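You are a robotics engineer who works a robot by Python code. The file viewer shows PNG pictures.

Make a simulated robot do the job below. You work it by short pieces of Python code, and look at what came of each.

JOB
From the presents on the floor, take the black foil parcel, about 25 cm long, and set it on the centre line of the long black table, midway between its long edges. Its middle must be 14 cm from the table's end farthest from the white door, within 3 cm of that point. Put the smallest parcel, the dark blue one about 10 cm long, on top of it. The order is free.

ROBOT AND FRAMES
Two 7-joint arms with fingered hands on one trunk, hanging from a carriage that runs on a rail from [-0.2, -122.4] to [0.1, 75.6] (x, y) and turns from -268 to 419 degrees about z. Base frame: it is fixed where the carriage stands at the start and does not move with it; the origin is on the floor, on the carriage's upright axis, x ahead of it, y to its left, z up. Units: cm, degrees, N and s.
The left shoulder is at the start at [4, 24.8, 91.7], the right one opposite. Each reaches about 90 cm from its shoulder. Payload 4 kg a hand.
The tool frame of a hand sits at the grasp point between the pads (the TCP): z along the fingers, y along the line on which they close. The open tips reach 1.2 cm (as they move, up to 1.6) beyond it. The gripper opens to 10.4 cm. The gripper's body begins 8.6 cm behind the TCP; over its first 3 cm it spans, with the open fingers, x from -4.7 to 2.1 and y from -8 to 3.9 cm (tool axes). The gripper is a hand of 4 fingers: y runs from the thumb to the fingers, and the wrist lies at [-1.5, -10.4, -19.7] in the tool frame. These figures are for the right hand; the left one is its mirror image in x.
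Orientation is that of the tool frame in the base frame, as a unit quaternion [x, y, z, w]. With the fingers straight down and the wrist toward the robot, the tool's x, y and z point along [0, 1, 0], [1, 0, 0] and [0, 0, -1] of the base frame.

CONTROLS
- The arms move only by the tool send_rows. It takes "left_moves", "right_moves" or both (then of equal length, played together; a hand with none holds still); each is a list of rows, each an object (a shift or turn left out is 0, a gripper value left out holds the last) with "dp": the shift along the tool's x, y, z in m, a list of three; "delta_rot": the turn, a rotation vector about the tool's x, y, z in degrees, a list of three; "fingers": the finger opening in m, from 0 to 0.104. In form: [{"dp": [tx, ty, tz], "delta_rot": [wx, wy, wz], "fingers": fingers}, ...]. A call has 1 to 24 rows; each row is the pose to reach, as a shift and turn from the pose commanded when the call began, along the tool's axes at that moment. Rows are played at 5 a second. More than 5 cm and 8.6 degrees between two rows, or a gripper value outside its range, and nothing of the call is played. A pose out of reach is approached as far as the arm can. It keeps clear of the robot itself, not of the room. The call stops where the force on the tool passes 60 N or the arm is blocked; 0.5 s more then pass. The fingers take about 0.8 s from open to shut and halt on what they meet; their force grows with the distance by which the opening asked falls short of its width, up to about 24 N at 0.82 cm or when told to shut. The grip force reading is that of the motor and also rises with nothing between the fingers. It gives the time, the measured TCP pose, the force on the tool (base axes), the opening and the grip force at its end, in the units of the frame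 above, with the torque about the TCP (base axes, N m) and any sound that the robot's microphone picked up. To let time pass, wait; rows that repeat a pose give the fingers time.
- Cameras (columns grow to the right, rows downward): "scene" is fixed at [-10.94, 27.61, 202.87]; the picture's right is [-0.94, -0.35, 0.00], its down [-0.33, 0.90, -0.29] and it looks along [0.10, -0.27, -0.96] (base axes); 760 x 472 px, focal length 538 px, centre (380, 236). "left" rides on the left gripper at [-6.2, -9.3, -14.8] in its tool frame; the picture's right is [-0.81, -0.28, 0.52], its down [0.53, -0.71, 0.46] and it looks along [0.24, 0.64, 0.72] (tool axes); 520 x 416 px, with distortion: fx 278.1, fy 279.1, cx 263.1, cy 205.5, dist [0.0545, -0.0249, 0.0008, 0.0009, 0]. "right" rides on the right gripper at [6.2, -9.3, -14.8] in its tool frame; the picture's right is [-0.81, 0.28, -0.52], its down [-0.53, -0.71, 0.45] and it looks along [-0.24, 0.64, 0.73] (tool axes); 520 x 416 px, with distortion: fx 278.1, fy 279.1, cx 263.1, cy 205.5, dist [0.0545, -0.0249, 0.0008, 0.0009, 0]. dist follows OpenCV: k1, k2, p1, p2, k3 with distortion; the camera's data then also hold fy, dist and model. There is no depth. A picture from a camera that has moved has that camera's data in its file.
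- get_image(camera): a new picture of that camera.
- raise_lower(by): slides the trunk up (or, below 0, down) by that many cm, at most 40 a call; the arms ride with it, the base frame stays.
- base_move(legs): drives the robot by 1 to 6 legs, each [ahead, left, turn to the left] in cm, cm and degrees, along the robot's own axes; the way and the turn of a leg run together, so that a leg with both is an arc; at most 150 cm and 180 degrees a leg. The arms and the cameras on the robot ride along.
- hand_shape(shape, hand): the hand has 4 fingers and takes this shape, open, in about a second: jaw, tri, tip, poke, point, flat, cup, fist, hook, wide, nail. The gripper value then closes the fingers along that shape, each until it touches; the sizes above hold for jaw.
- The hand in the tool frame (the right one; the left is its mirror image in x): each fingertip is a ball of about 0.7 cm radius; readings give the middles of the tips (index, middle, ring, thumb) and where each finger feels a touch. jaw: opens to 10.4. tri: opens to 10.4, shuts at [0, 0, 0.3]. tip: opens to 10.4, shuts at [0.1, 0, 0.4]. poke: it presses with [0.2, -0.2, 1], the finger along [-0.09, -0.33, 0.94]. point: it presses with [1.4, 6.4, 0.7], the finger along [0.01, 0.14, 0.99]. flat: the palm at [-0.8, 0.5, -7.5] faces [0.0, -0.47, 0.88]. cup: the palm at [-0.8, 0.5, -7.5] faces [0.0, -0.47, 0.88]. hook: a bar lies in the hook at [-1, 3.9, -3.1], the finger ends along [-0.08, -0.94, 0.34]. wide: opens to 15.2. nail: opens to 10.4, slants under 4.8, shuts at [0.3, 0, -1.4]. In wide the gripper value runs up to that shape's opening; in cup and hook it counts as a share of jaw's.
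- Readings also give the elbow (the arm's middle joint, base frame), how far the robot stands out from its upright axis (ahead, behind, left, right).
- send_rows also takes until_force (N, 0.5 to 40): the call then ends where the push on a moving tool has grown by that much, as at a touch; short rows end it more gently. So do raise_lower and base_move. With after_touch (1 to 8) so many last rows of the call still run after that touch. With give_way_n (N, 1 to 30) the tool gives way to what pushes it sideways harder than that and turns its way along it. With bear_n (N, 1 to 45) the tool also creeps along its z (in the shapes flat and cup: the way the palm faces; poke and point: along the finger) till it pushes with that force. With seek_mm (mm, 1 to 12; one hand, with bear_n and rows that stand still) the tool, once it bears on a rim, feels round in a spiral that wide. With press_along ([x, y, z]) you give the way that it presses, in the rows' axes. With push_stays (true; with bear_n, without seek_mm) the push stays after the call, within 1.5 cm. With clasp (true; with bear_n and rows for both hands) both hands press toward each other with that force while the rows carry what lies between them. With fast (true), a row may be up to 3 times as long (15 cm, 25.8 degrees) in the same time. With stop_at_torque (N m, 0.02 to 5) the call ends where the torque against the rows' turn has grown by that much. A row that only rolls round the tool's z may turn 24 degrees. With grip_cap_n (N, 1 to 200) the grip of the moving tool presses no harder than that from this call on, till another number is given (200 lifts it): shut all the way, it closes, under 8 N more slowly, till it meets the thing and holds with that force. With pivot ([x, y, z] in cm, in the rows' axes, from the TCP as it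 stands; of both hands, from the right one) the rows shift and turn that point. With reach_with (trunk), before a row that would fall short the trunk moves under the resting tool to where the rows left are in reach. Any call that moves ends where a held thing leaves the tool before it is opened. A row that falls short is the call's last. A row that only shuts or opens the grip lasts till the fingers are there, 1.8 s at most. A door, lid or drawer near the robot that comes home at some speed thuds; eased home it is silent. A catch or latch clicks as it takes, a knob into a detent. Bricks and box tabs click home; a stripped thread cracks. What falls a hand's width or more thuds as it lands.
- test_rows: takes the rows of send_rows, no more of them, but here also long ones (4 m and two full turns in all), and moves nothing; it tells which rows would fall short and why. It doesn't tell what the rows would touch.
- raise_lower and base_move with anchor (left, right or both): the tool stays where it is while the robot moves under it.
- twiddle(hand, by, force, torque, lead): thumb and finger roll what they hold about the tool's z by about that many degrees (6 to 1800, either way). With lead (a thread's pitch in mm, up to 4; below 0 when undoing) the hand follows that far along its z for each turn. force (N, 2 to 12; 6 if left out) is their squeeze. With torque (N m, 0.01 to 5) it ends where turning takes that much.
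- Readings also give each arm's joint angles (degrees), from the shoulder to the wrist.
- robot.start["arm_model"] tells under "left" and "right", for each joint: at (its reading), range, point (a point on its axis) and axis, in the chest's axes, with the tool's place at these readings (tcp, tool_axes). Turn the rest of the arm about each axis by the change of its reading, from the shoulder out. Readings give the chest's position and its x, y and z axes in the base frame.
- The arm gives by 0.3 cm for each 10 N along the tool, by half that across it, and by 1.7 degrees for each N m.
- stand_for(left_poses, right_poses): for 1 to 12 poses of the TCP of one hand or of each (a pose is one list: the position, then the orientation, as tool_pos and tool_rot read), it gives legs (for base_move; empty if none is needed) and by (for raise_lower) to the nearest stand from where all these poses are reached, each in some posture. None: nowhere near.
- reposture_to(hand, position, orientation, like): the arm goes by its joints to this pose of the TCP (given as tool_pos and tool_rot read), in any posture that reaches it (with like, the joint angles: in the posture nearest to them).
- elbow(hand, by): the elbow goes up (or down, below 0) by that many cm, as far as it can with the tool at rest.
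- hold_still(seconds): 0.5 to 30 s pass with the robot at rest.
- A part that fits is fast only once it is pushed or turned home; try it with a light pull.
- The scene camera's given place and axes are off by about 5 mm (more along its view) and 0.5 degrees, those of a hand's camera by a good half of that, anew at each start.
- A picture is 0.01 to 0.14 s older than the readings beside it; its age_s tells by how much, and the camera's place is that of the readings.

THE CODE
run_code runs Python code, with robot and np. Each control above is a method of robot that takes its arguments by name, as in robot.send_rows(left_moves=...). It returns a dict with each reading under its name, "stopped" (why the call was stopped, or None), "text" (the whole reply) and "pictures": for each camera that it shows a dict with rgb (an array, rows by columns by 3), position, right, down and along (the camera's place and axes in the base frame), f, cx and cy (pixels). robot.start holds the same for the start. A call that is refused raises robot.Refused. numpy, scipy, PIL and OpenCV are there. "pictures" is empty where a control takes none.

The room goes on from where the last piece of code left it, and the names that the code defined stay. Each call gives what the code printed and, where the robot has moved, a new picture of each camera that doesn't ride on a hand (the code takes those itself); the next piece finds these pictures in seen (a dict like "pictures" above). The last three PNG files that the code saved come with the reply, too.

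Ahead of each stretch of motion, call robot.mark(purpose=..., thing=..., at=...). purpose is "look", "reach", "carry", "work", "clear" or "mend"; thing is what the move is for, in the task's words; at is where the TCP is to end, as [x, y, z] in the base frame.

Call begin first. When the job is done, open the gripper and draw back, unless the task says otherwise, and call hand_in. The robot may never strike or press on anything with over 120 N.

Request:
begin()

```text
The code runs in /workdir/runs/start0.
t: 0.0
left_tool_pos: [43.11, 47.26, 96.94]
left_tool_rot: [0.707, 0.707, 0.0, 0.0]
left_contact_force: [0.7, 0.2, -0.2]
left_moment: [0.02, -0.01, 0.01]
left_width: 10.35
left_grasp_force: 0.1
left_shape: jaw
left_fingertips: [[-0.66, 5.79, 0.26], [1.06, 5.91, 0.36], [2.81, 6.01, 0.05], [0.01, -5.91, 0.19]]
left_joint angles: [9.0, 92.4, 30.6, 107.5, 92.9, -91.9, 18.7]
left_elbow: [6.07, 57.2, 95.02]
right_tool_pos: [58.95, 9.2, 102.0]
right_tool_rot: [0.707, 0.707, 0.0, -0.001]
right_contact_force: [-0.4, 0.0, 0.0]
right_moment: [-0.02, 0.0, -0.03]
right_width: 10.37
right_grasp_force: 0.1
right_shape: jaw
right_fingertips: [[0.63, 5.81, 0.35], [-1.07, 5.95, 0.37], [-2.81, 5.96, 0.01], [-0.05, -5.85, 0.24]]
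right_joint angles: [120.4, -3.0, -83.5, 54.6, -99.3, 91.7, -122.9]
right_elbow: [31.83, -20.1, 108.45]
trunk travel left (down, up): [-3.9, 72.4]
robot x, y, heading: [0.09, 0.33, 0.2]
stands out: [66.6, 9.4, 63.6, 30.7]
chest position: [-0.0, -0.01, 91.75]
chest axes: [[1.0, 0.0, 0.0], [0.0, 1.0, 0.0], [0.0, 0.0, 1.0]]
at 0 s; pictures: scene
```

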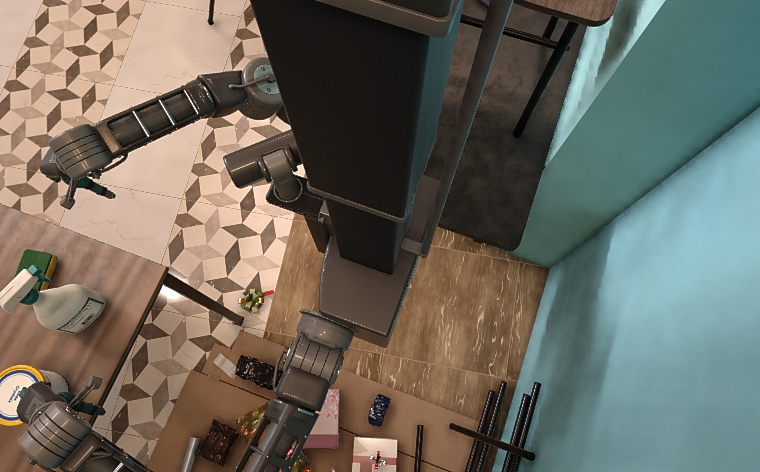

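```python
from PIL import Image
import json
print(robot.start.keys())
print(robot.start['arm_model'])
def save(p,name,scale=1):
    im=Image.fromarray(p['rgb'])
    if scale!=1: im=im.resize((int(im.width*scale),int(im.height*scale)),Image.LANCZOS)
    im.save(name)
P={}
for c in ['scene','left','right']:
    r=robot.get_image(camera=c)
    p=r['pictures'][c]; P[c]=p
    print(c,{k:v for k,v in p.items() if k!='rgb'})
    save(p,c+'.png',2)
```

```text
dict_keys(['stopped', 'text', 't', 'left_tool_pos', 'left_tool_rot', 'left_contact_force', 'left_moment', 'left_width', 'left_grasp_force', 'left_shape', 'left_fingertips', 'left_joint angles', 'left_elbow', 'right_tool_pos', 'right_tool_rot', 'right_contact_force', 'right_moment', 'right_width', 'right_grasp_force', 'right_shape', 'right_fingertips', 'right_joint angles', 'right_elbow', 'trunk travel left (down, up)', 'robot x, y, heading', 'stands out', 'chest position', 'chest axes', 'pictures', 'arm_model'])
{'left': {'at': [9.04, 92.44, 30.62, 107.52, 92.86, -91.87, 18.72], 'range': [[-66.0, 170.0], [-23.0, 147.0], [-147.0, 147.0], [2.0, 144.0], [-164.0, 164.0], [-115.0, 115.0], [-172.0, 172.0]], 'point': [[4.0, 17.65, 0.0], [4.0, 24.83, 0.0], [3.93, 34.55, 0.41], [6.15, 57.18, 3.33], [15.12, 56.47, 10.74], [32.72, 48.79, 24.97], [36.03, 48.79, 20.58]], 'axis': [[0.0, -1.0, 0.0], [0.9876, 0.0, 0.1571], [0.0067, -0.9991, -0.042], [0.6381, 0.0366, -0.7691], [-0.7362, 0.3214, -0.5955], [-0.257, -0.9469, -0.1933], [-0.6017, 0.0003, 0.7987]], 'slides': [False, False, False, False, False, False, False], 'tcp': [43.16, 47.29, 5.25], 'tool_axes': [[0.0007, 1.0, 0.0002], [1.0, -0.0007, -0.0001], [-0.0001, 0.0002, -1.0]]}, 'right': {'at': [120.38, -2.96, -83.51, 54.63, -99.3, 91.71, -122.93], 'range': [[-66.0, 170.0], [-23.0,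 147.0], [-147.0, 147.0], [2.0, 144.0], [-164.0, 164.0], [-115.0, 115.0], [-172.0, 172.0]], 'point': [[4.0, -17.65, 0.0], [4.0, -24.83, 0.0], [12.38, -24.32, 4.92], [31.64, -20.1, 16.61], [38.66, -12.3, 21.69], [48.6, 7.76, 30.08], [51.91, 7.76, 25.68]], 'axis': [[0.0, -1.0, 0.0], [0.5057, 0.0, -0.8627], [0.8616, 0.0516, 0.505], [-0.4974, -0.1129, 0.8601], [0.416, 0.8391, 0.3507], [-0.6709, 0.5435, -0.5046], [0.6012, 0.0003, -0.7991]], 'slides': [False, False, False, False, False, False, False], 'tcp': [59.03, 9.26, 10.34], 'tool_axes': [[-0.0004, 1.0, 0.0001], [1.0, 0.0004, -0.0007], [-0.0007, 0.0001, -1.0]]}}
scene {'position': array([-10.94,  27.61, 202.87]), 'right': array([-0.938 , -0.3467,  0.    ]), 'down': array([-0.3318,  0.8977, -0.2897]), 'along': array([ 0.1005, -0.2718, -0.9571]), 'f': 538.1, 'cx': 380.0, 'cy': 236.0, 'age_s': 0.093}
left {'position': array([ 33.76,  41.14, 111.81]), 'right': array([-0.2771, -0.8093, -0.5181]), 'down': array([-0.7122,  0.5349, -0.4547]), 'along': array([ 0.6451,  0.2429, -0.7245]), 'f': 278.1, 'cx': 263.1, 'cy': 205.5, 'fy': 279.1, 'dist': array([ 0.0545, -0.0249,  0.0008,  0.0009,  0.    ]), 'model': 'radial', 'age_s': 0.09}
right {'position': array([ 49.77,  15.51, 116.98]), 'right': array([ 0.2749, -0.8102,  0.5176]), 'down': array([-0.7135, -0.5328, -0.455 ]), 'along': array([ 0.6444, -0.2442, -0.7246]), 'f': 278.1, 'cx': 263.1, 'cy': 205.5, 'fy': 279.1, 'dist': array([ 0.0545, -0.0249,  0.0008,  0.0009,  0.    ]), 'model': 'radial', 'age_s': 0.084}
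at 0 s; pictures: scene.png, left.png, right.png
```

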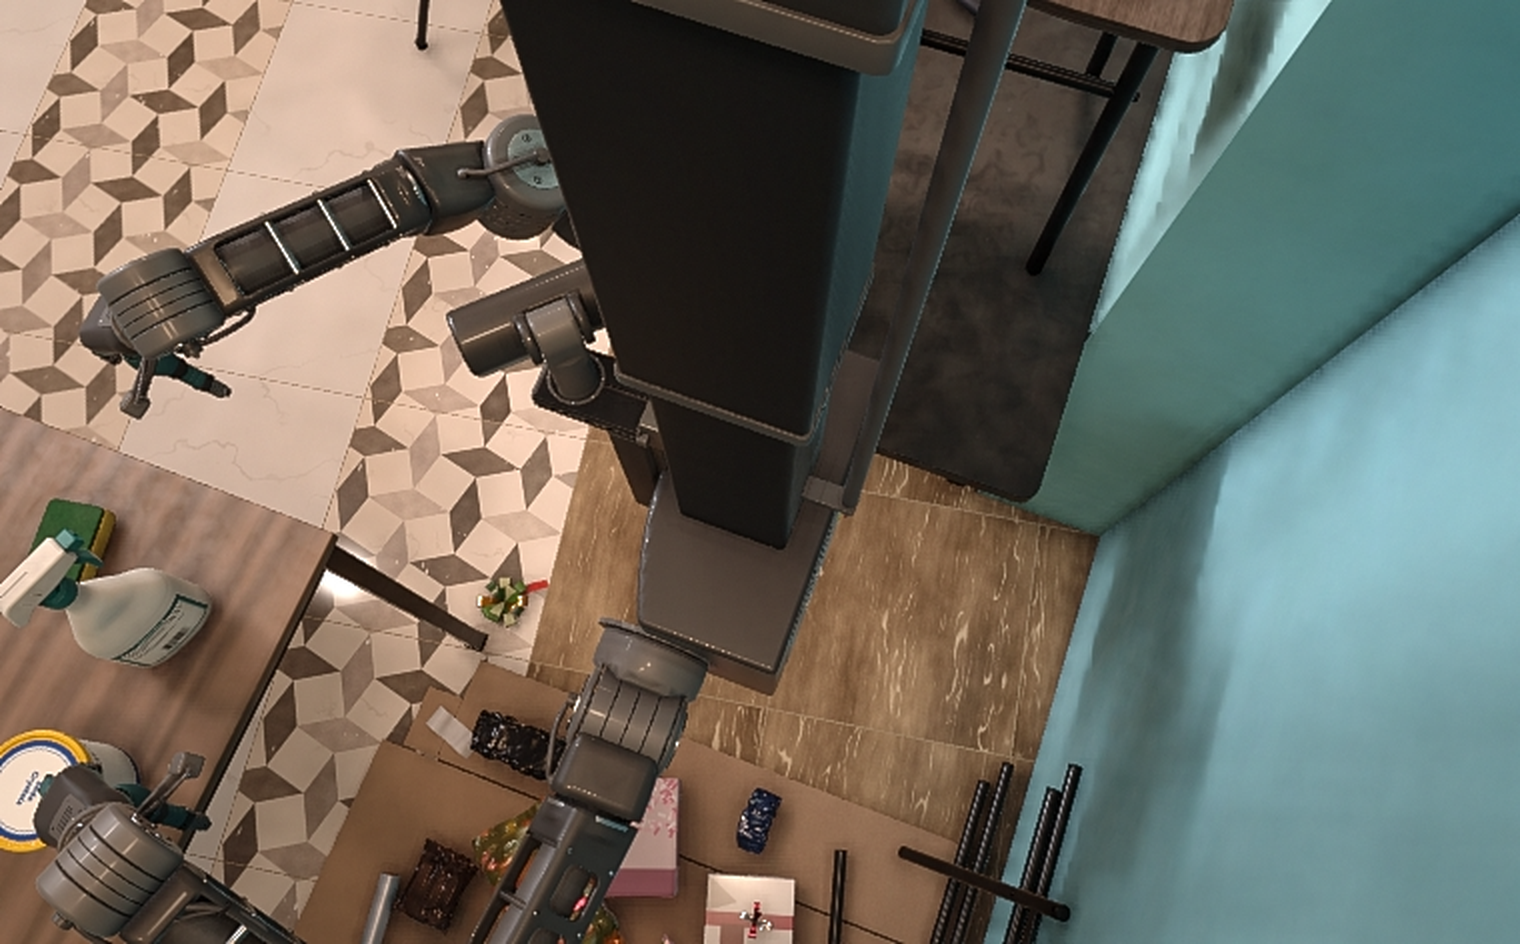

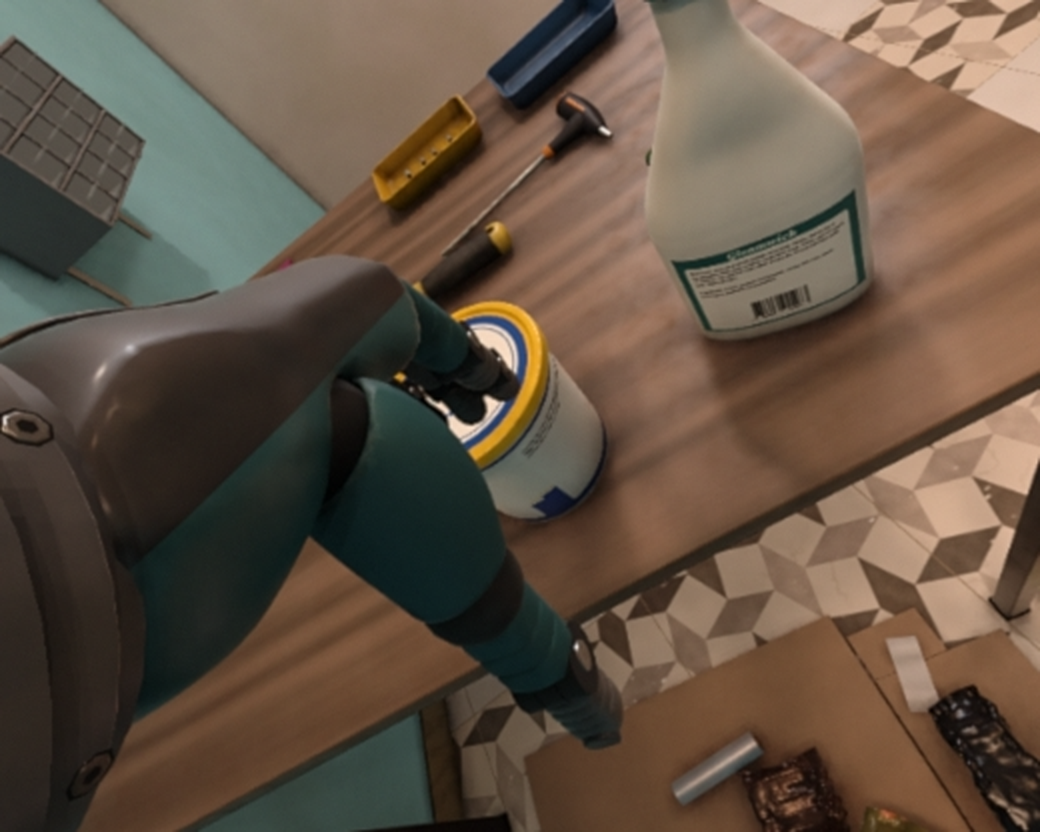

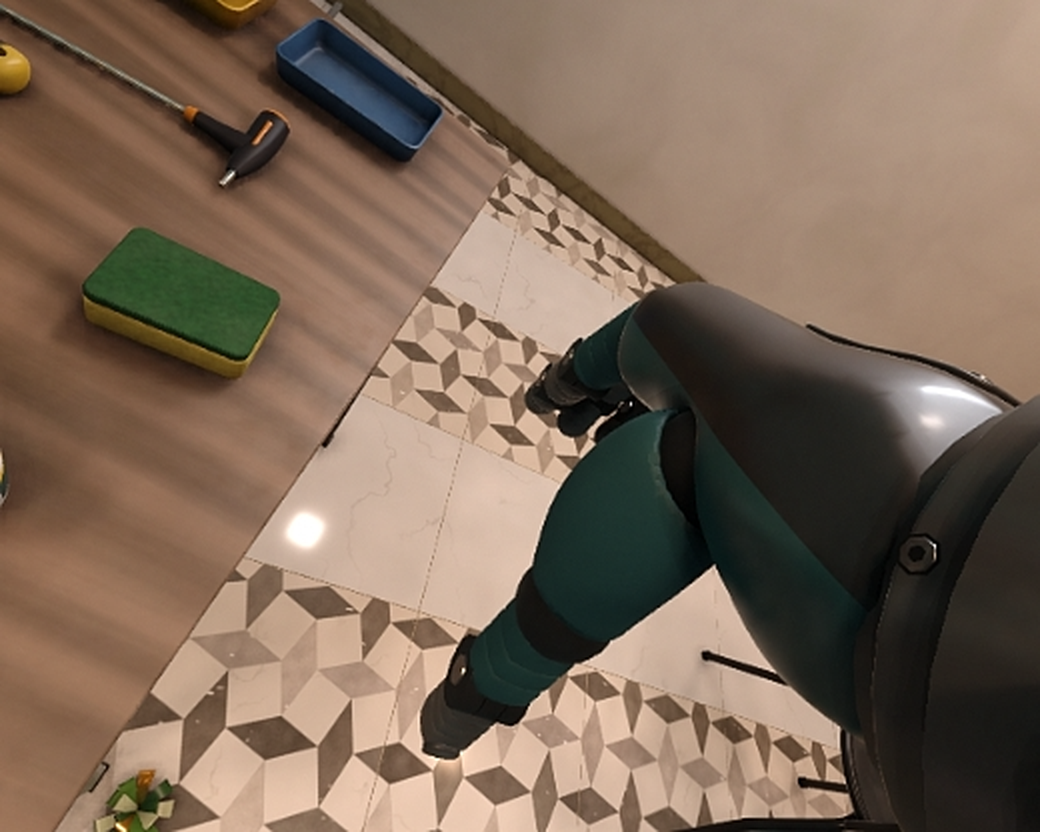

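```python
import cv2
from scipy.spatial.transform import Rotation as Rot
def ray(p,u,v):
    if 'dist' in p:
        K=np.array([[p['f'],0,p['cx']],[0,p['fy'],p['cy']],[0,0,1.]])
        x,y=cv2.undistortPoints(np.array([[[u,v]]],float),K,np.array(p['dist']))[0,0]
    else:
        x=(u-p['cx'])/p['f']; y=(v-p['cy'])/p['f']
    d=x*np.array(p['right'])+y*np.array(p['down'])+np.array(p['along'])
    return d/np.linalg.norm(d)
def hit(p,u,v,z=0):
    d=ray(p,u,v); o=np.array(p['position']); t=(z-o[2])/d[2]
    return o+t*d
def proj(p,X):
    X=np.array(X,float)-p['position']
    c=np.array([X@p['right'],X@p['down'],X@p['along']])
    if 'dist' in p:
        K=np.array([[p['f'],0,p['cx']],[0,p['fy'],p['cy']],[0,0,1.]])
        return cv2.projectPoints(c.reshape(1,3),np.zeros(3),np.zeros(3),K,np.array(p['dist']))[0][0,0]
    return np.array([p['cx']+p['f']*c[0]/c[2],p['cy']+p['f']*c[1]/c[2]])
def tri(obs):
    A=np.zeros((3,3));b=np.zeros(3)
    for p,u,v in obs:
        d=ray(p,u,v);M=np.eye(3)-np.outer(d,d);A+=M;b+=M@p['position']
    X=np.linalg.solve(A,b)
    return X,[np.round(proj(p,X)-[u,v],1) for p,u,v in obs]
from PIL import ImageDraw
def crop(p,box,name,s=5,gamma=1.0,grid=20):
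    a=p['rgb'].astype(float)/255
    a=(a**gamma*255).astype(np.uint8)
    im=Image.fromarray(a).crop(box); im=im.resize((im.width*s,im.height*s),Image.BICUBIC)
    d=ImageDraw.Draw(im)
    if grid:
        for u in range((box[0]//grid+1)*grid,box[2],grid):
            x=(u-box[0]+.5)*s; d.line([x,0,x,8],fill=(255,255,0)); d.text((x+2,8),str(u),fill=(255,255,0))
        for v in range((box[1]//grid+1)*grid,box[3],grid):
            y=(v-box[1]+.5)*s; d.line([0,y,8,y],fill=(255,255,0)); d.text((10,y-5),str(v),fill=(255,255,0))
    im.save(name)
S=P['scene']
crop(S,(170,320,450,472),'a.png',5,0.8)
crop(S,(400,0,660,290),'b.png',4,0.6)
crop(P['left'],(300,260,520,416),'c.png',5,0.7)
np.set_printoptions(precision=2,suppress=True)
for n,(u,v) in dict(black=(255,370),blue=(379,410),brown=(218,441),darkcorner=(515,251),darkedge=(440,227),darkfar=(586,27),leg=(517,135),wallcorner=(549,267),tableleg=(240,322),leg2=(211,23)).items():
    print(n,hit(S,u,v,0),hit(S,u,v,5),hit(S,u,v,40))
```

```text
black [35.53 33.97  0.  ] [34.39 33.82  5.  ] [26.37 32.72 40.  ]
blue [-11.91  31.3    0.  ] [-11.89  31.21   5.  ] [-11.72  30.57  40.  ]
brown [37.8  60.79  0.  ] [36.6  59.97  5.  ] [28.19 54.25 40.  ]
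darkcorner [-41.22 -42.54   0.  ] [-40.48 -40.81   5.  ] [-35.25 -28.71  40.  ]
darkedge [-10.63 -41.73   0.  ] [-10.64 -40.02   5.  ] [-10.69 -28.06  40.  ]
darkfar [ -42.1  -153.31    0.  ] [ -41.33 -148.85    5.  ] [ -35.96 -117.64   40.  ]
leg [-28.03 -91.18   0.  ] [-27.61 -88.25   5.  ] [-24.66 -67.75  40.  ]
wallcorner [-55.36 -40.92   0.  ] [-54.26 -39.24   5.  ] [-46.6  -27.41  40.  ]
tableleg [48.  19.9  0. ] [46.55 20.09  5.  ] [36.38 21.42 40.  ]
leg2 [115.83 -97.19  -0.  ] [112.71 -94.12   5.  ] [ 90.84 -72.59  40.  ]
at 0 s; pictures: a.png, b.png, c.png
```

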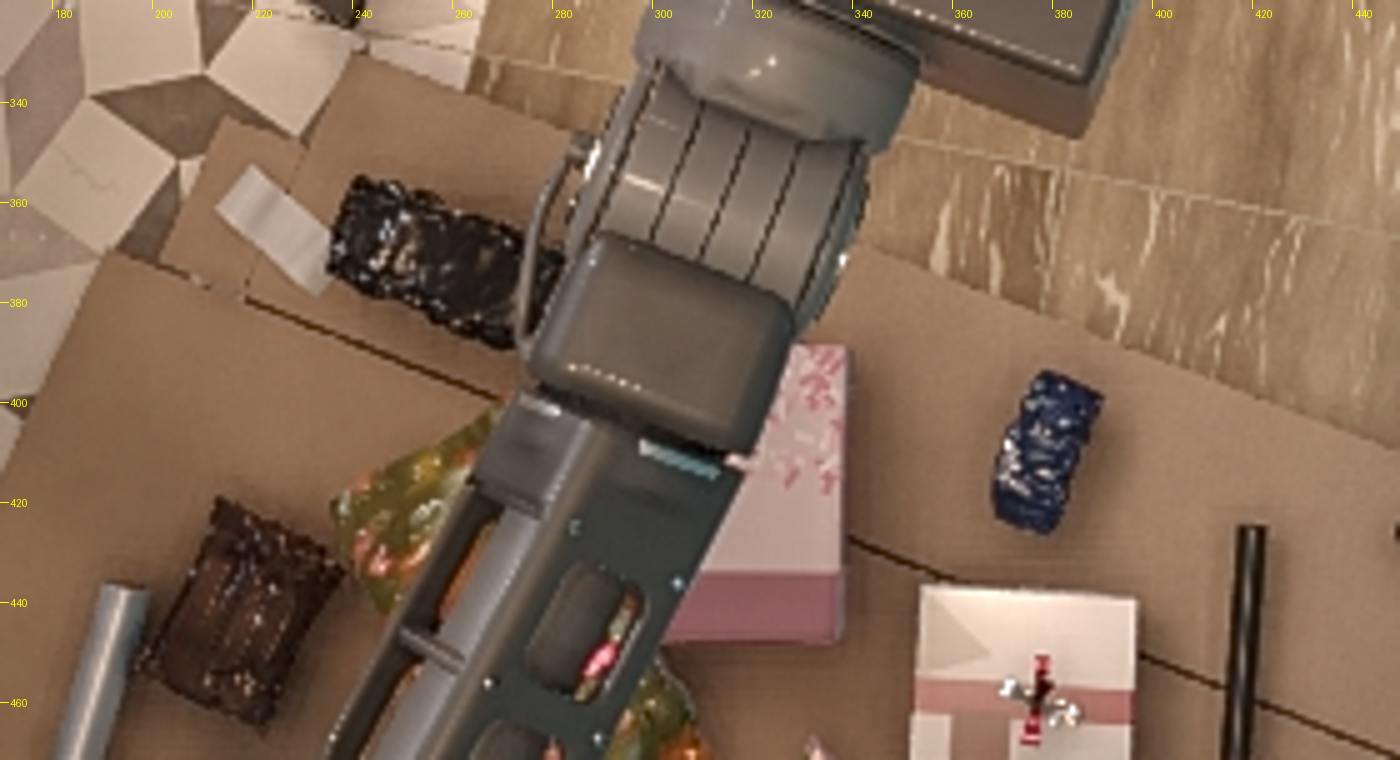

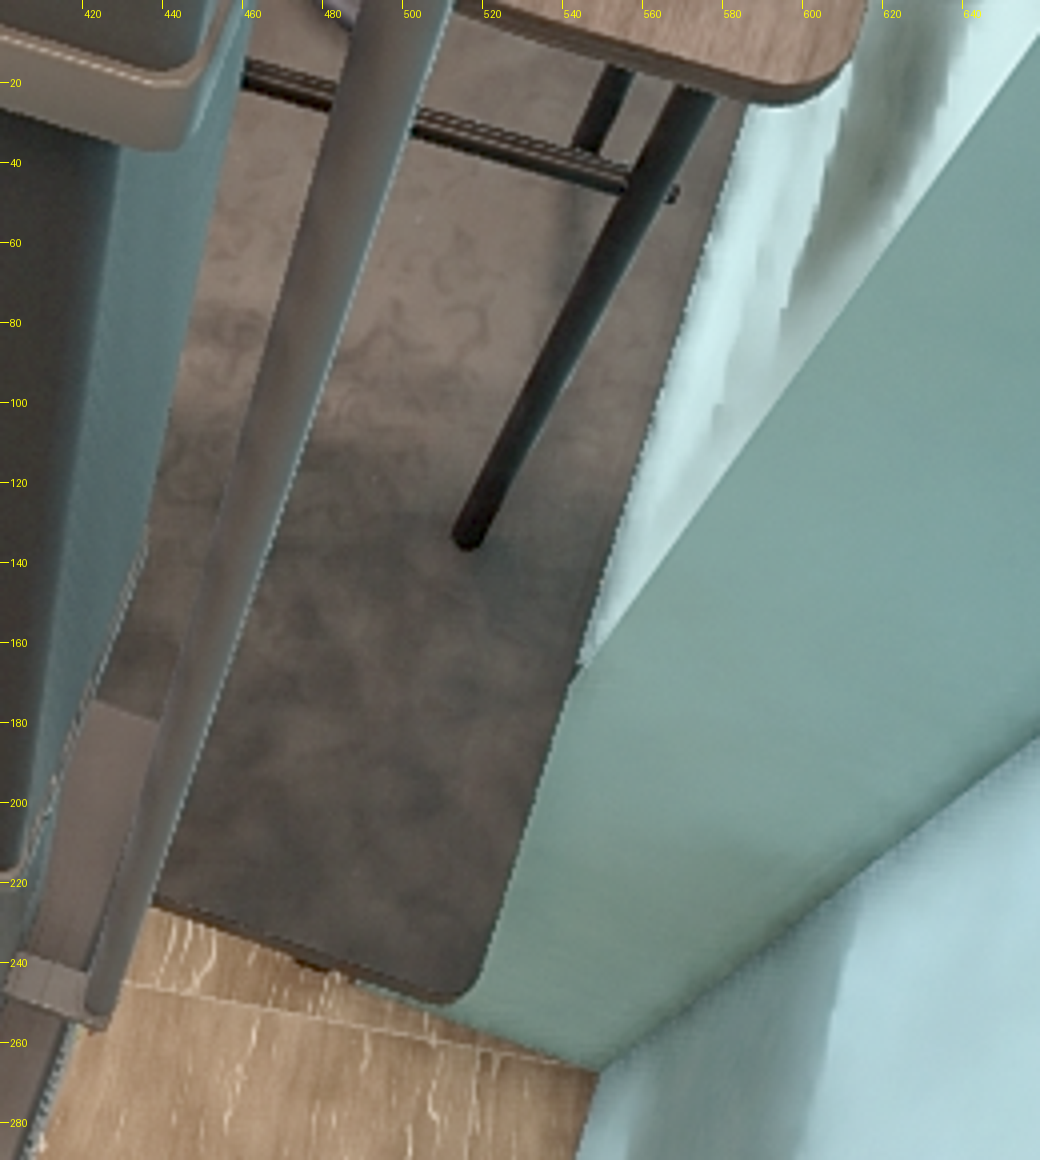

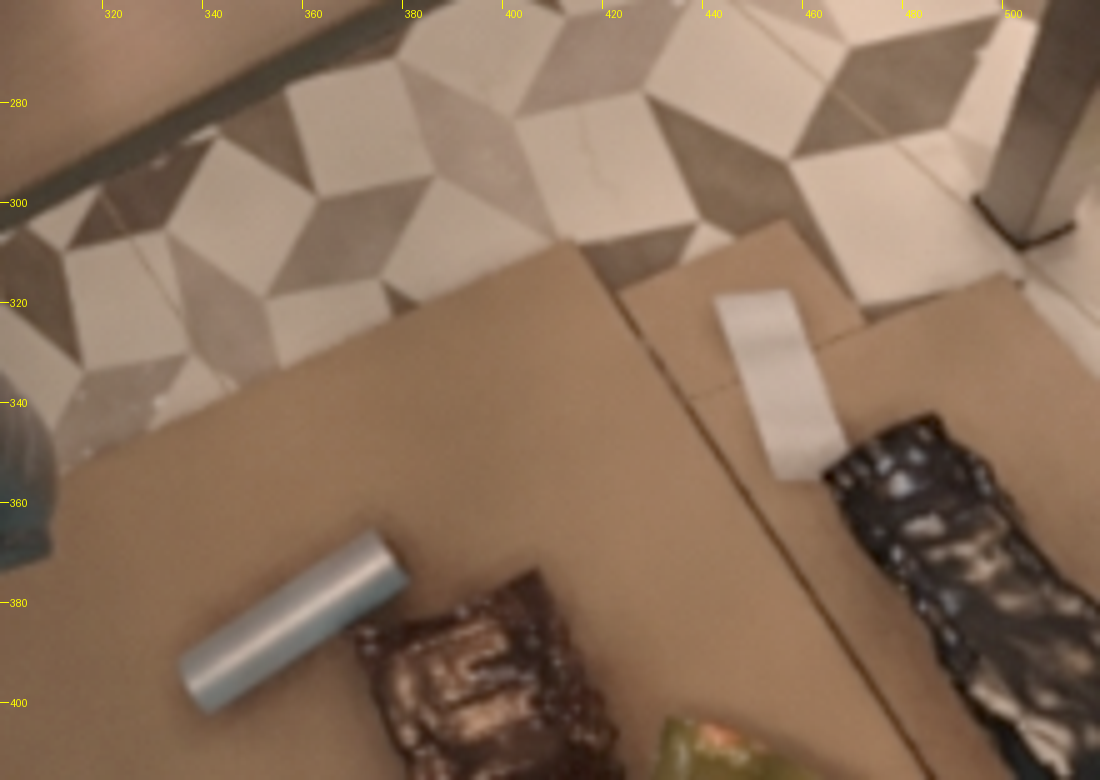

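```python
L=P['left'];R_=P['right']
# wood table height via sponge & others
print('black end corner A',tri([(S,241,355),(L,486,342)]))
print('black end corner B',tri([(S,235,373),(L,464,354)]))
print('cardboard corner',tri([(S,190,370),(L,413,307)]))
print('leg foot',tri([(S,241,325),(L,504,309)]))
print('brown corner',tri([(S,213,419),(L,407,373)]))
print('bow',tri([(S,251,300),(R_,67,405)]))
crop(S,(0,190,200,472),'a.png',4,0.8)
crop(S,(420,340,580,472),'b.png',6,0.7)
for z in (70,72,75): print(z,hit(S,167,266,z),hit(S,0,204,z),hit(S,100,410,z),hit(R_,124,278,z),hit(R_,255,78,z),hit(L,519,188,z),hit(L,150,378,z))
print('pillar edge',hit(S,544,167,0),hit(S,660,8,0),hit(S,487,245,0))
```

```text
black end corner A (array([41.  , 30.72,  6.07]), [array([-0. , -0.1]), array([-0. ,  0.1])])
black end corner B (array([40.42, 37.23,  5.84]), [array([-0.,  0.]), array([ 0.1, -0.1])])
cardboard corner (array([56.29, 41.79,  4.79]), [array([-0. , -0.4]), array([-0.1,  0.3])])
leg foot (array([46.74, 20.81,  1.67]), [array([-0.1, -0.2]), array([0. , 0.2])])
brown corner (array([41.35, 53.92,  4.9 ]), [array([ 0.1, -0.5]), array([-0.4,  0.2])])
bow (array([46.6 , 10.95,  3.25]), [array([ 0.2, -0.5]), array([-0.5, -0.3])])
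70 [50.94 16.07 70.  ] [99.7  16.25 70.  ] [49.92 52.76 70.  ] [63.74 16.34 70.  ] [134.24  17.32  70.  ] [49.68 22.64 70.  ] [50.9 88.  70. ]
72 [50.01 16.25 72.  ] [98.04 16.42 72.  ] [49.   52.38 72.  ] [63.15 16.3  72.  ] [130.64  17.24  72.  ] [48.92 23.52 72.  ] [50.08 85.76 72.  ]
75 [48.62 16.51 75.  ] [95.54 16.68 75.  ] [47.63 51.81 75.  ] [62.26 16.25 75.  ] [125.25  17.13  75.  ] [47.77 24.85 75.  ] [48.85 82.39 75.  ]
pillar edge [-42.44 -81.01   0.  ] [ -71.   -174.83    0.  ] [-30.25 -41.08   0.  ]
at 0 s; pictures: a.png, b.png
```

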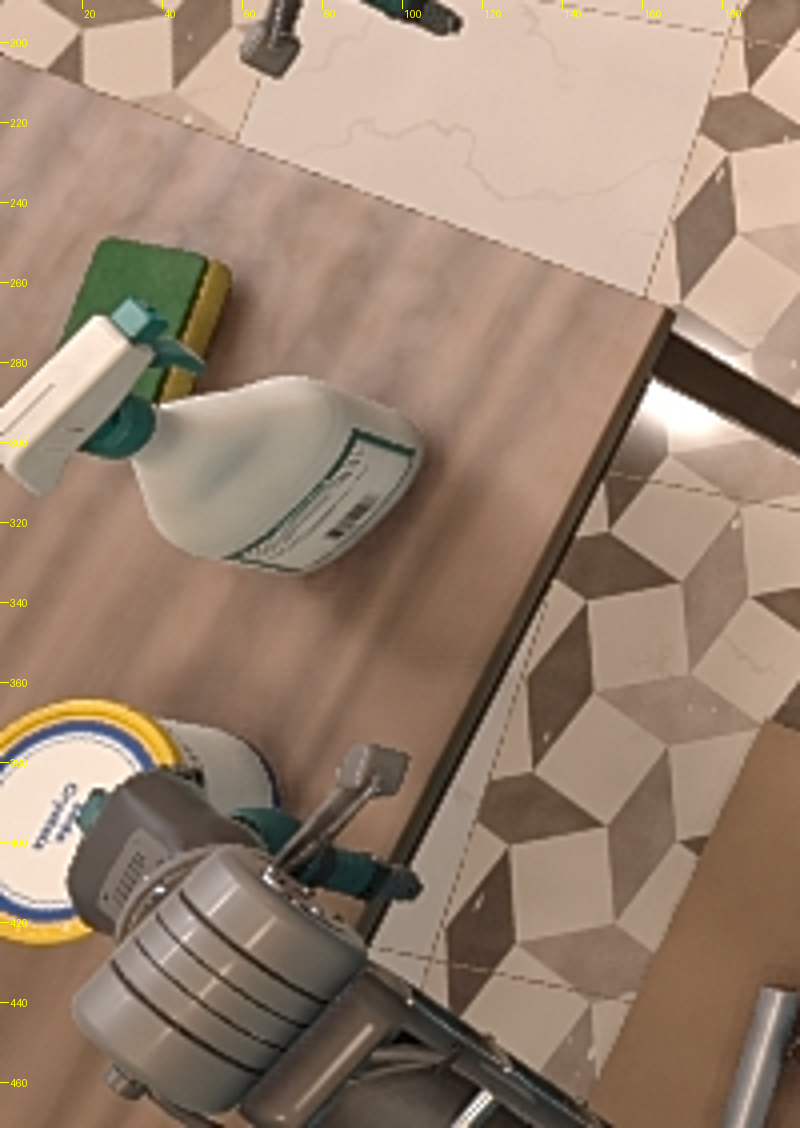

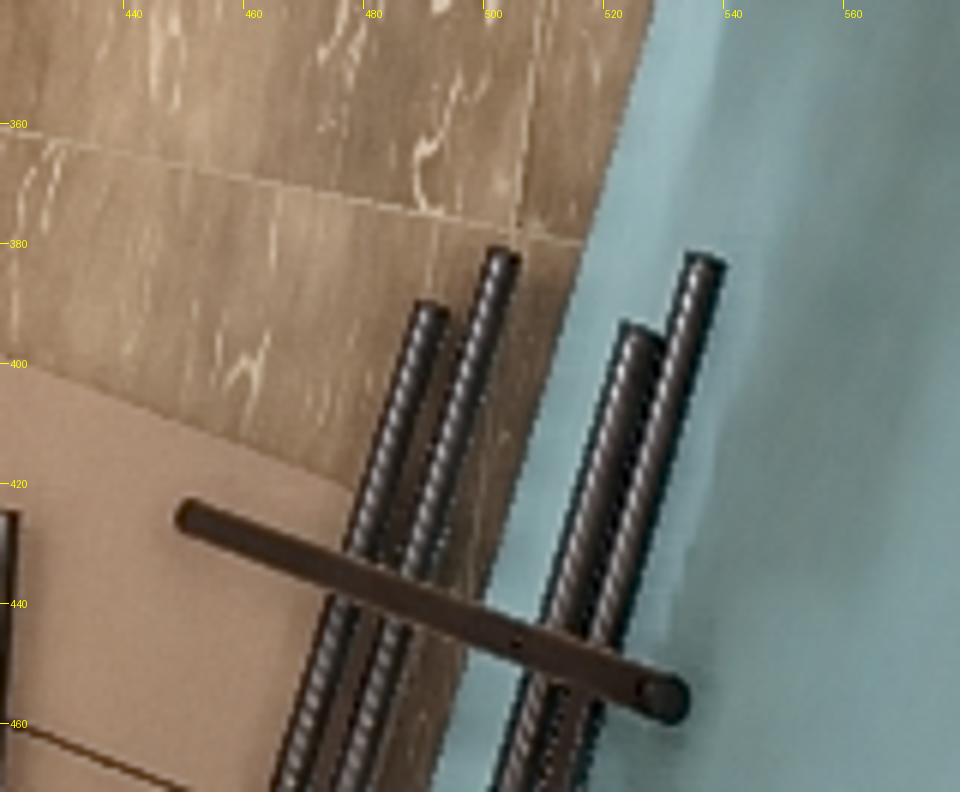

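```python
crop(S,(180,0,400,290),'a.png',4,0.6)
crop(R_,(300,280,520,416),'b.png',5,0.6)
for uv in [(255,50),(285,125),(295,220),(270,210),(320,255),(440,227),(515,251),(517,135),(586,27)]:
    print(uv,hit(S,*uv,72),hit(S,*uv,75))
print('post',hit(S,449,425,0)); 
for z in (50,60,70,80,90): print(z,hit(S,530,456,z))
print('bars',hit(S,503,381,15),hit(S,537,382,55))
for uv in [(340,414),(420,408),(352,328),(400,391)]: print(uv,hit(R_,*uv,72),hit(R_,*uv,0))
AM=robot.start['arm_model']
def fk(h,q,pts=False):
    m=AM[h];R=np.eye(3);t=np.zeros(3);out=[]
    for i in range(7):
        a=np.array(m['axis'][i]);a=a/np.linalg.norm(a);p=np.array(m['point'][i])
        out.append(R@p+t)
        Ri=Rot.from_rotvec(a*np.radians(q[i]-m['at'][i])).as_matrix()
        t=t+R@(p-Ri@p);R=R@Ri
    X=R@np.array(m['tcp'])+t; A=R@np.array(m['tool_axes']).T
    return (X,A,np.array(out)) if pts else (X,A)
for h in ('left','right'):
    X,A,o=fk(h,[0]*7,True);print(h,X,'\n',A,'\n',o)
```

```text
(255, 50) [ 55.2  -48.99  72.  ] [ 53.68 -47.23  75.  ]
(285, 125) [ 37.85 -30.11  72.  ] [ 36.73 -28.79  75.  ]
(295, 220) [24.73 -6.02 72.  ] [23.91 -5.25 75.  ]
(270, 210) [31.84 -6.29 72.  ] [30.86 -5.51 75.  ]
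(320, 255) [15.22  0.36 72.  ] [14.62  0.98 75.  ]
(440, 227) [-10.74 -17.12  72.  ] [-10.74 -16.09  75.  ]
(515, 251) [-30.48 -17.64  72.  ] [-30.03 -16.61  75.  ]
(517, 135) [-21.96 -49.02  72.  ] [-21.71 -47.26  75.  ]
(586, 27) [-31.04 -89.1   72.  ] [-30.58 -86.42  75.  ]
post [-37.06  27.43   0.  ]
50 [-53.1   27.41  50.  ]
60 [-50.34  27.42  60.  ]
70 [-47.59  27.43  70.  ]
80 [-44.83  27.45  80.  ]
90 [-42.07  27.46  90.  ]
bars [-47.84   7.8   15.  ] [-48.52   9.14  55.  ]
(340, 414) [ 59.53 -26.21  72.  ] [ 75.16 -92.99   0.  ]
(420, 408) [ 67.04 -47.24  72.  ] [  94.7  -147.69    0.  ]
(352, 328) [ 74.83 -27.76  72.  ] [114.94 -97.02   0.  ]
(400, 391) [ 68.12 -41.47  72.  ] [  97.49 -132.69    0.  ]
left [  0.47  23.34 -89.62] 
 [[-0.   0.8 -0.6]
 [ 1.   0.  -0. ]
 [-0.  -0.6 -0.8]] 
 [[  4.    17.65   0.  ]
 [  4.    24.83   0.  ]
 [  4.    24.83  -9.73]
 [  7.08  24.83 -32.45]
 [  4.01  24.83 -43.69]
 [  4.    24.83 -67.59]
 [  4.    24.83 -73.09]]
right [  0.46 -23.33 -89.65] 
 [[-0.   0.8 -0.6]
 [ 1.   0.  -0. ]
 [-0.  -0.6 -0.8]] 
 [[  4.   -17.65   0.  ]
 [  4.   -24.83   0.  ]
 [  4.01 -24.82  -9.73]
 [  7.08 -24.82 -32.45]
 [  4.   -24.82 -43.69]
 [  3.99 -24.82 -67.6 ]
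 [  4.   -24.82 -73.11]]
at 0 s; pictures: a.png, b.png
```

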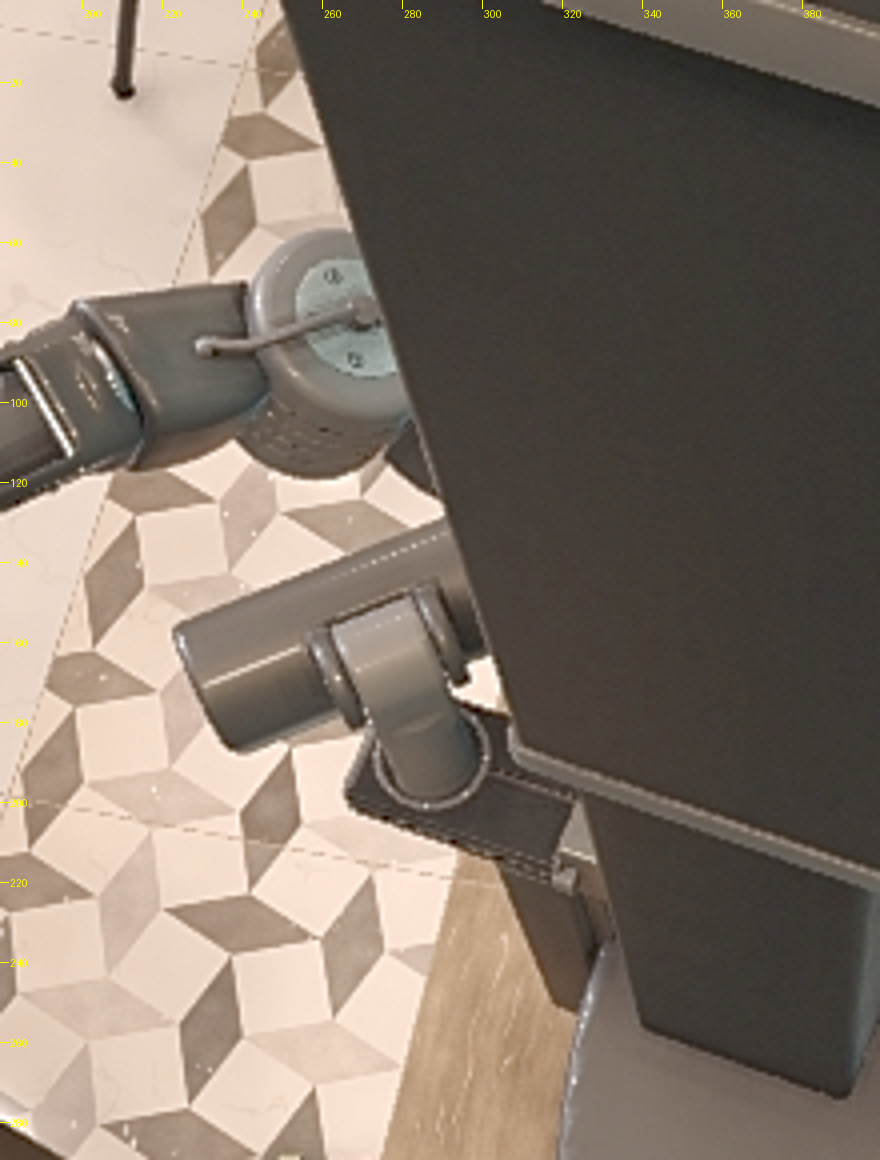

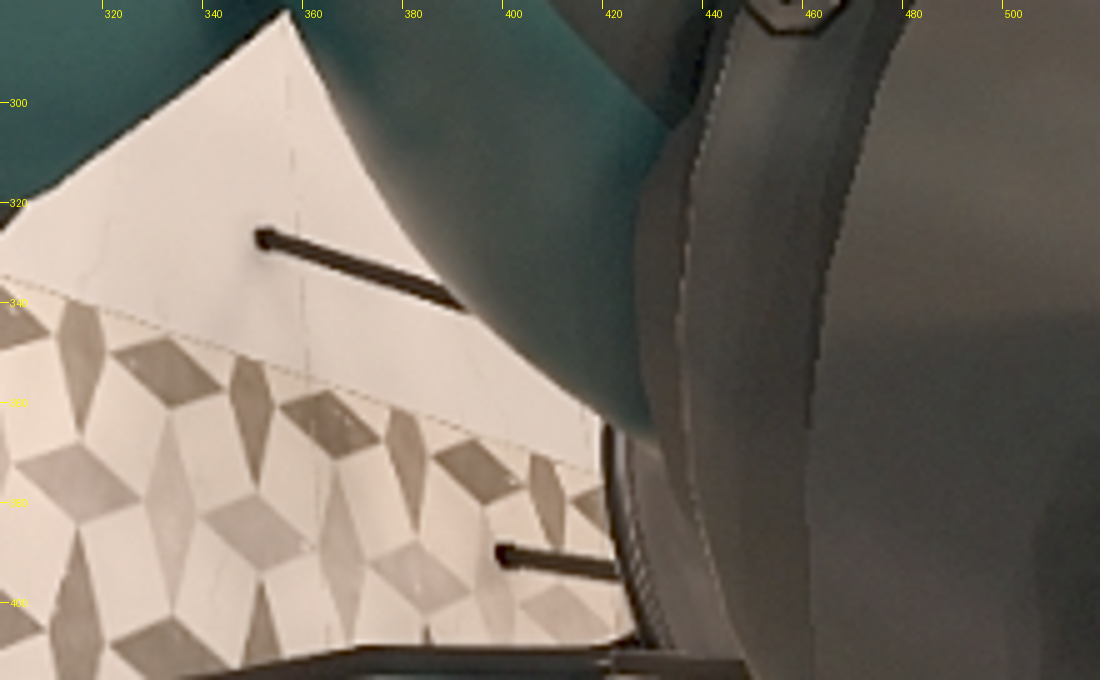

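```python
from scipy.ndimage import map_coordinates
g=S['rgb'].astype(float).mean(2)
a=np.array([449,425.3]);b=np.array([530,456.]);d=(b-a)/np.linalg.norm(b-a);n=np.array([-d[1],d[0]])
for t in (0.05,0.1,0.15,0.2,0.25,0.58,0.62,0.66,0.7,0.9,0.95,1.0):
    c=a+(b-a)*t;s=np.arange(-9,9.01,0.1)
    pr=np.mean([map_coordinates(g,[c[1]+k*d[1]+s*n[1],c[0]+k*d[0]+s*n[0]],order=1) for k in (-1,0,1)],0)
    lo=np.median(pr[80:100]);l=np.median(pr[10:30]);r=np.median(pr[-30:-10])
    i=90
    while i>0 and pr[i]<(lo+l)/2:i-=1
    j=90
    while j<180 and pr[j]<(lo+r)/2:j+=1
    print(t,round(s[j]-s[i],2),round(lo),round(l),round(r))
print('black',[hit(S,u,v,5) for u,v in [(241,355),(283,371),(235,373),(272,389)]])
print('blue',[hit(S,u,v,3) for u,v in [(377,393.5),(390.5,398.5),(380,426.5),(368,422)]])
print('pink',[hit(S,339,389,z) for z in(0,15,25)],[hit(S,338,434,z) for z in(0,15,25)],[hit(S,337,447,z) for z in(0,15,25)])
print('white',[hit(S,354,437,z) for z in(0,10,20)],[hit(S,397,440,z) for z in(0,10,20)])
print('rod',hit(S,420,425,2),hit(S,417,470,2))
crop(S,(400,370,560,472),'b.png',8,0.6)
```

```text
0.05 6.1 21 100 94
0.1 6.1 20 98 94
0.15 6.1 19 100 97
0.2 6.3 18 98 97
0.25 6.3 17 90 90
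0.58 5.4 19 36 33
0.62 6.8 18 98 63
0.66 7.0 18 123 104
0.7 7.1 13 127 109
0.9 6.3 13 65 18
0.95 7.5 8 80 57
1.0 8.4 12 71 60
black [array([41.27, 30.77,  5.  ]), array([24.87, 30.67,  5.  ]), array([40.65, 37.24,  5.  ]), array([26.07, 37.7 ,  5.  ])]
blue [array([-9.29, 26.25,  3.  ]), array([-14.38,  26.18,   3.  ]), array([-14.14,  36.29,   3.  ]), array([-9.67, 36.35,  3.  ])]
pink [array([ 4.21, 29.53,  0.  ]), array([ 3.09, 29.39, 15.  ]), array([ 2.34, 29.3 , 25.  ])] [array([-1.09, 43.93,  0.  ]), array([-1.82, 42.73, 15.  ]), array([-2.31, 41.92, 25.  ])] [array([-2.35, 48.06,  0.  ]), array([-2.98, 46.54, 15.  ]), array([-3.41, 45.54, 25.  ])]
white [array([-6.77, 42.9 ,  0.  ]), array([-6.98, 42.14, 10.  ]), array([-7.18, 41.39, 20.  ])] [array([-21.38,  38.56,   0.  ]), array([-20.87,  38.02,  10.  ]), array([-20.35,  37.48,  20.  ])]
rod [-27.21  30.97   2.  ] [-31.02  45.18   2.  ]
at 0 s; pictures: b.png
```

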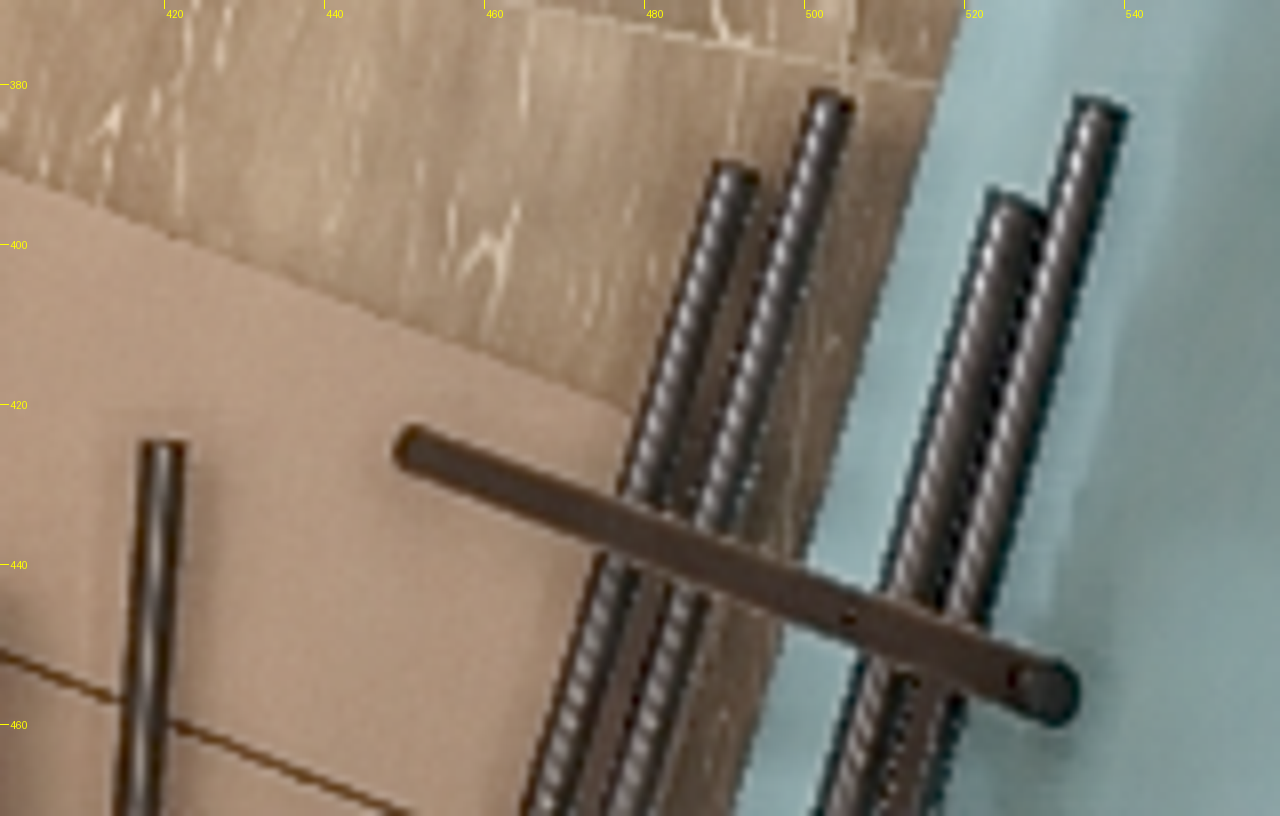

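```python
from scipy.spatial.transform import Slerp
st=dict(robot.start)
def upd(r):
    global st
    st=r; return r
def pose(h): return np.array(st[h+'_tool_pos'],float),Rot.from_quat(st[h+'_tool_rot'])
def down(yaw):  # fingers down, tool y at this azimuth
    return Rot.from_euler('z',yaw,degrees=True)*Rot.from_matrix(np.array([[0,1,0],[1,0,0],[0,0,-1.]]).T)
def bez(C,t):
    C=[np.array(c,float) for c in C]
    while len(C)>1: C=[a*(1-t)+b*t for a,b in zip(C[:-1],C[1:])]
    return C[0]
def path(h,ctrl,R1=None,n=None,f=None,ease=0.25,rspan=(0,1),vmax=4.6,start=None):
    p0,R0=pose(h) if start is None else start
    if R1 is None:R1=R0
    C=[p0]+[np.array(c,float) for c in ctrl]
    tt=np.linspace(0,1,400);Q=np.array([bez(C,t) for t in tt]);s=np.r_[0,np.cumsum(np.linalg.norm(np.diff(Q,axis=0),axis=1))]
    ang=np.degrees((R0.inv()*R1).magnitude())
    if n is None:n=int(np.ceil(max(s[-1]/vmax,ang/8/(rspan[1]-rspan[0]),1)/(1-ease)))
    x=np.linspace(0,1,401);v=np.clip(np.minimum(x,1-x)/max(ease,1e-6),0,1);c=np.r_[0,np.cumsum((v[1:]+v[:-1])/2)];c/=c[-1]
    sl=Slerp([0,1],Rot.concatenate([R0,R1]));out=[]
    for k in range(1,n+1):
        u=np.interp(k/n,x,c);p=np.array([np.interp(u*s[-1],s,Q[:,i]) for i in range(3)])
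        ff=None
        if f is not None: w0=min(st[h+'_width'],10.4); ff=w0+(f-w0)*min(1,u*1.3)
        out.append((p,sl(np.clip((u-rspan[0])/(rspan[1]-rspan[0]),0,1)),ff))
    return out
def rows(h,W):
    p0,R0=pose(h);o=[]
    for p,R,f in W:
        r=dict(dp=[float(x) for x in R0.inv().apply(p-p0)/100],delta_rot=[float(x) for x in np.degrees((R0.inv()*R).as_rotvec())])
        if f is not None:r['fingers']=float(np.clip(f/100,0,0.104))
        o.append(r)
    return o
def show(r,keys=('tool_pos','tool_rot','contact_force','width','grasp_force','joint angles','elbow')):
    print('t',r['t'],'stopped',r['stopped'],'chest',r['chest position'],r['chest axes'][0],'out',r['stands out'],r['trunk travel left (down, up)'])
    for h in('left','right'): print(' ',h,{k:r[h+'_'+k] for k in keys})
def ik(h,X,A,q0,qpref=None,it=60,w=0.05):
    q=np.array(q0,float);rg=np.array(AM[h]['range'])
    for _ in range(it):
        x,a=fk(h,q);e=np.r_[X-x,30*Rot.from_matrix(A@a.T).as_rotvec()]
        J=np.zeros((6,7))
        for i in range(7):
            dq=q.copy();dq[i]+=.1;x2,a2=fk(h,dq);J[:,i]=np.r_[x2-x,30*Rot.from_matrix(a2@a.T).as_rotvec()]/.1
        Jp=J.T@np.linalg.inv(J@J.T+1e-3*np.eye(6));d=Jp@e
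        if qpref is not None:d+=(np.eye(7)-Jp@J)@(w*(qpref-q))
        q=np.clip(q+np.clip(d,-10,10),rg[:,0],rg[:,1])
    x,a=fk(h,q);return q,np.linalg.norm(np.r_[X-x,30*Rot.from_matrix(A@a.T).as_rotvec()])
def sim(h,W,q=None,chest=None,pref=True):
    q=np.array(st[h+'_joint angles']) if q is None else q
    cp=np.array(st['chest position']) if chest is None else chest[0];CA=np.array(st['chest axes']).T if chest is None else chest[1]
    mid=np.array(AM[h]['range']).mean(1)
    for p,R,f in W:
        q,e=ik(h,CA.T@(p-cp),CA.T@R.as_matrix(),q,mid if pref else None,it=8,w=0.01)
        print(p,np.round(q),round(e,2),'elbow',cp+CA@fk(h,q,True)[2][3])
    return q
WL=path('left',[(36,48,85),(36,42,45),(9,28.5,29)],down(0),ease=0.2)
print(len(WL));sim('left',WL)
print(robot.test_rows(left_moves=rows('left',WL))['text'])
```

```text
22
[42.85 47.28 96.49] [ 12.  91.  28. 109.  92. -93.  19.] 0.0 elbow [ 6.27 57.25 94.07]
[42.16 47.32 95.09] [ 16.  85.  27. 111.  87. -97.  19.] 0.0 elbow [ 7.07 57.26 91.01]
[41.19 47.28 92.66] [  17.   75.   29.  115.   81. -103.   18.] 0.0 elbow [ 8.6  56.58 86.05]
[40.08 47.09 89.19] [  14.   65.   34.  121.   74. -108.   16.] 0.0 elbow [ 9.32 55.05 80.8 ]
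[38.91 46.69 84.85] [   8.   56.   39.  126.   68. -110.   13.] 0.0 elbow [ 8.55 52.9  75.84]
[37.81 46.14 80.43] [   1.   48.   42.  131.   63. -109.    9.] 0.0 elbow [ 6.62 50.41 71.74]
[36.72 45.48 76.01] [  -6.   41.   44.  135.   58. -106.    6.] 0.0 elbow [ 3.86 47.66 68.5 ]
[35.58 44.71 71.63] [ -13.   34.   44.  138.   54. -102.    2.] 0.0 elbow [ 0.5  44.69 66.15]
[34.37 43.84 67.29] [-20.  27.  43. 140.  49. -96.  -2.] 0.0 elbow [-3.19 41.6  64.75]
[33.03 42.87 63.  ] [-26.  21.  41. 141.  46. -89.  -6.] 0.0 elbow [-6.92 38.56 64.29]
[31.55 41.81 58.78] [-33.  16.  39. 141.  42. -81.  -9.] 0.0 elbow [-10.43  35.73  64.64]
[29.9  40.65 54.66] [-38.  12.  35. 140.  39. -72. -12.] 0.0 elbow [-13.54  33.28  65.62]
[28.05 39.39 50.65] [-44.   9.  31. 138.  36. -64. -15.] 0.0 elbow [-16.18  31.33  67.  ]
[25.98 38.03 46.78] [-49.   7.  27. 135.  34. -55. -17.] 0.0 elbow [-18.33  29.91  68.57]
[23.67 36.58 43.09] [-53.   5.  23. 132.  33. -47. -18.] 0.0 elbow [-20.06  29.01  70.16]
[21.1  35.04 39.61] [-57.   5.  19. 128.  31. -38. -19.] 0.0 elbow [-21.4   28.54  71.67]
[18.27 33.41 36.38] [-60.   5.  15. 124.  30. -30. -19.] 0.0 elbow [-22.43  28.38  73.02]
[15.24 31.74 33.5 ] [-62.   5.  11. 119.  28. -22. -19.] 0.0 elbow [-23.19  28.35  74.13]
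[12.6  30.34 31.39] [-64.   6.   8. 116.  26. -16. -18.] 0.0 elbow [-23.66  28.38  74.89]
[10.63 29.32 30.02] [-65.   6.   6. 113.  24. -12. -17.] 0.0 elbow [-23.94  28.38  75.35]
[ 9.41 28.71 29.25] [-66.   6.   5. 111.  22.  -9. -15.] 0.0 elbow [-24.09  28.38  75.6 ]
[ 9.  28.5 29. ] [-66.   6.   4. 110.  20.  -8. -13.] 0.0 elbow [-24.13  28.46  75.69]
every row is in reach
left fingertips at the last pose, as now bent (base frame): [[14.8, 28.0, 28.7], [14.9, 29.7, 28.6], [15.0, 31.4, 29.0], [3.1, 28.6, 28.8]]
at 0 s; pictures: scene
```

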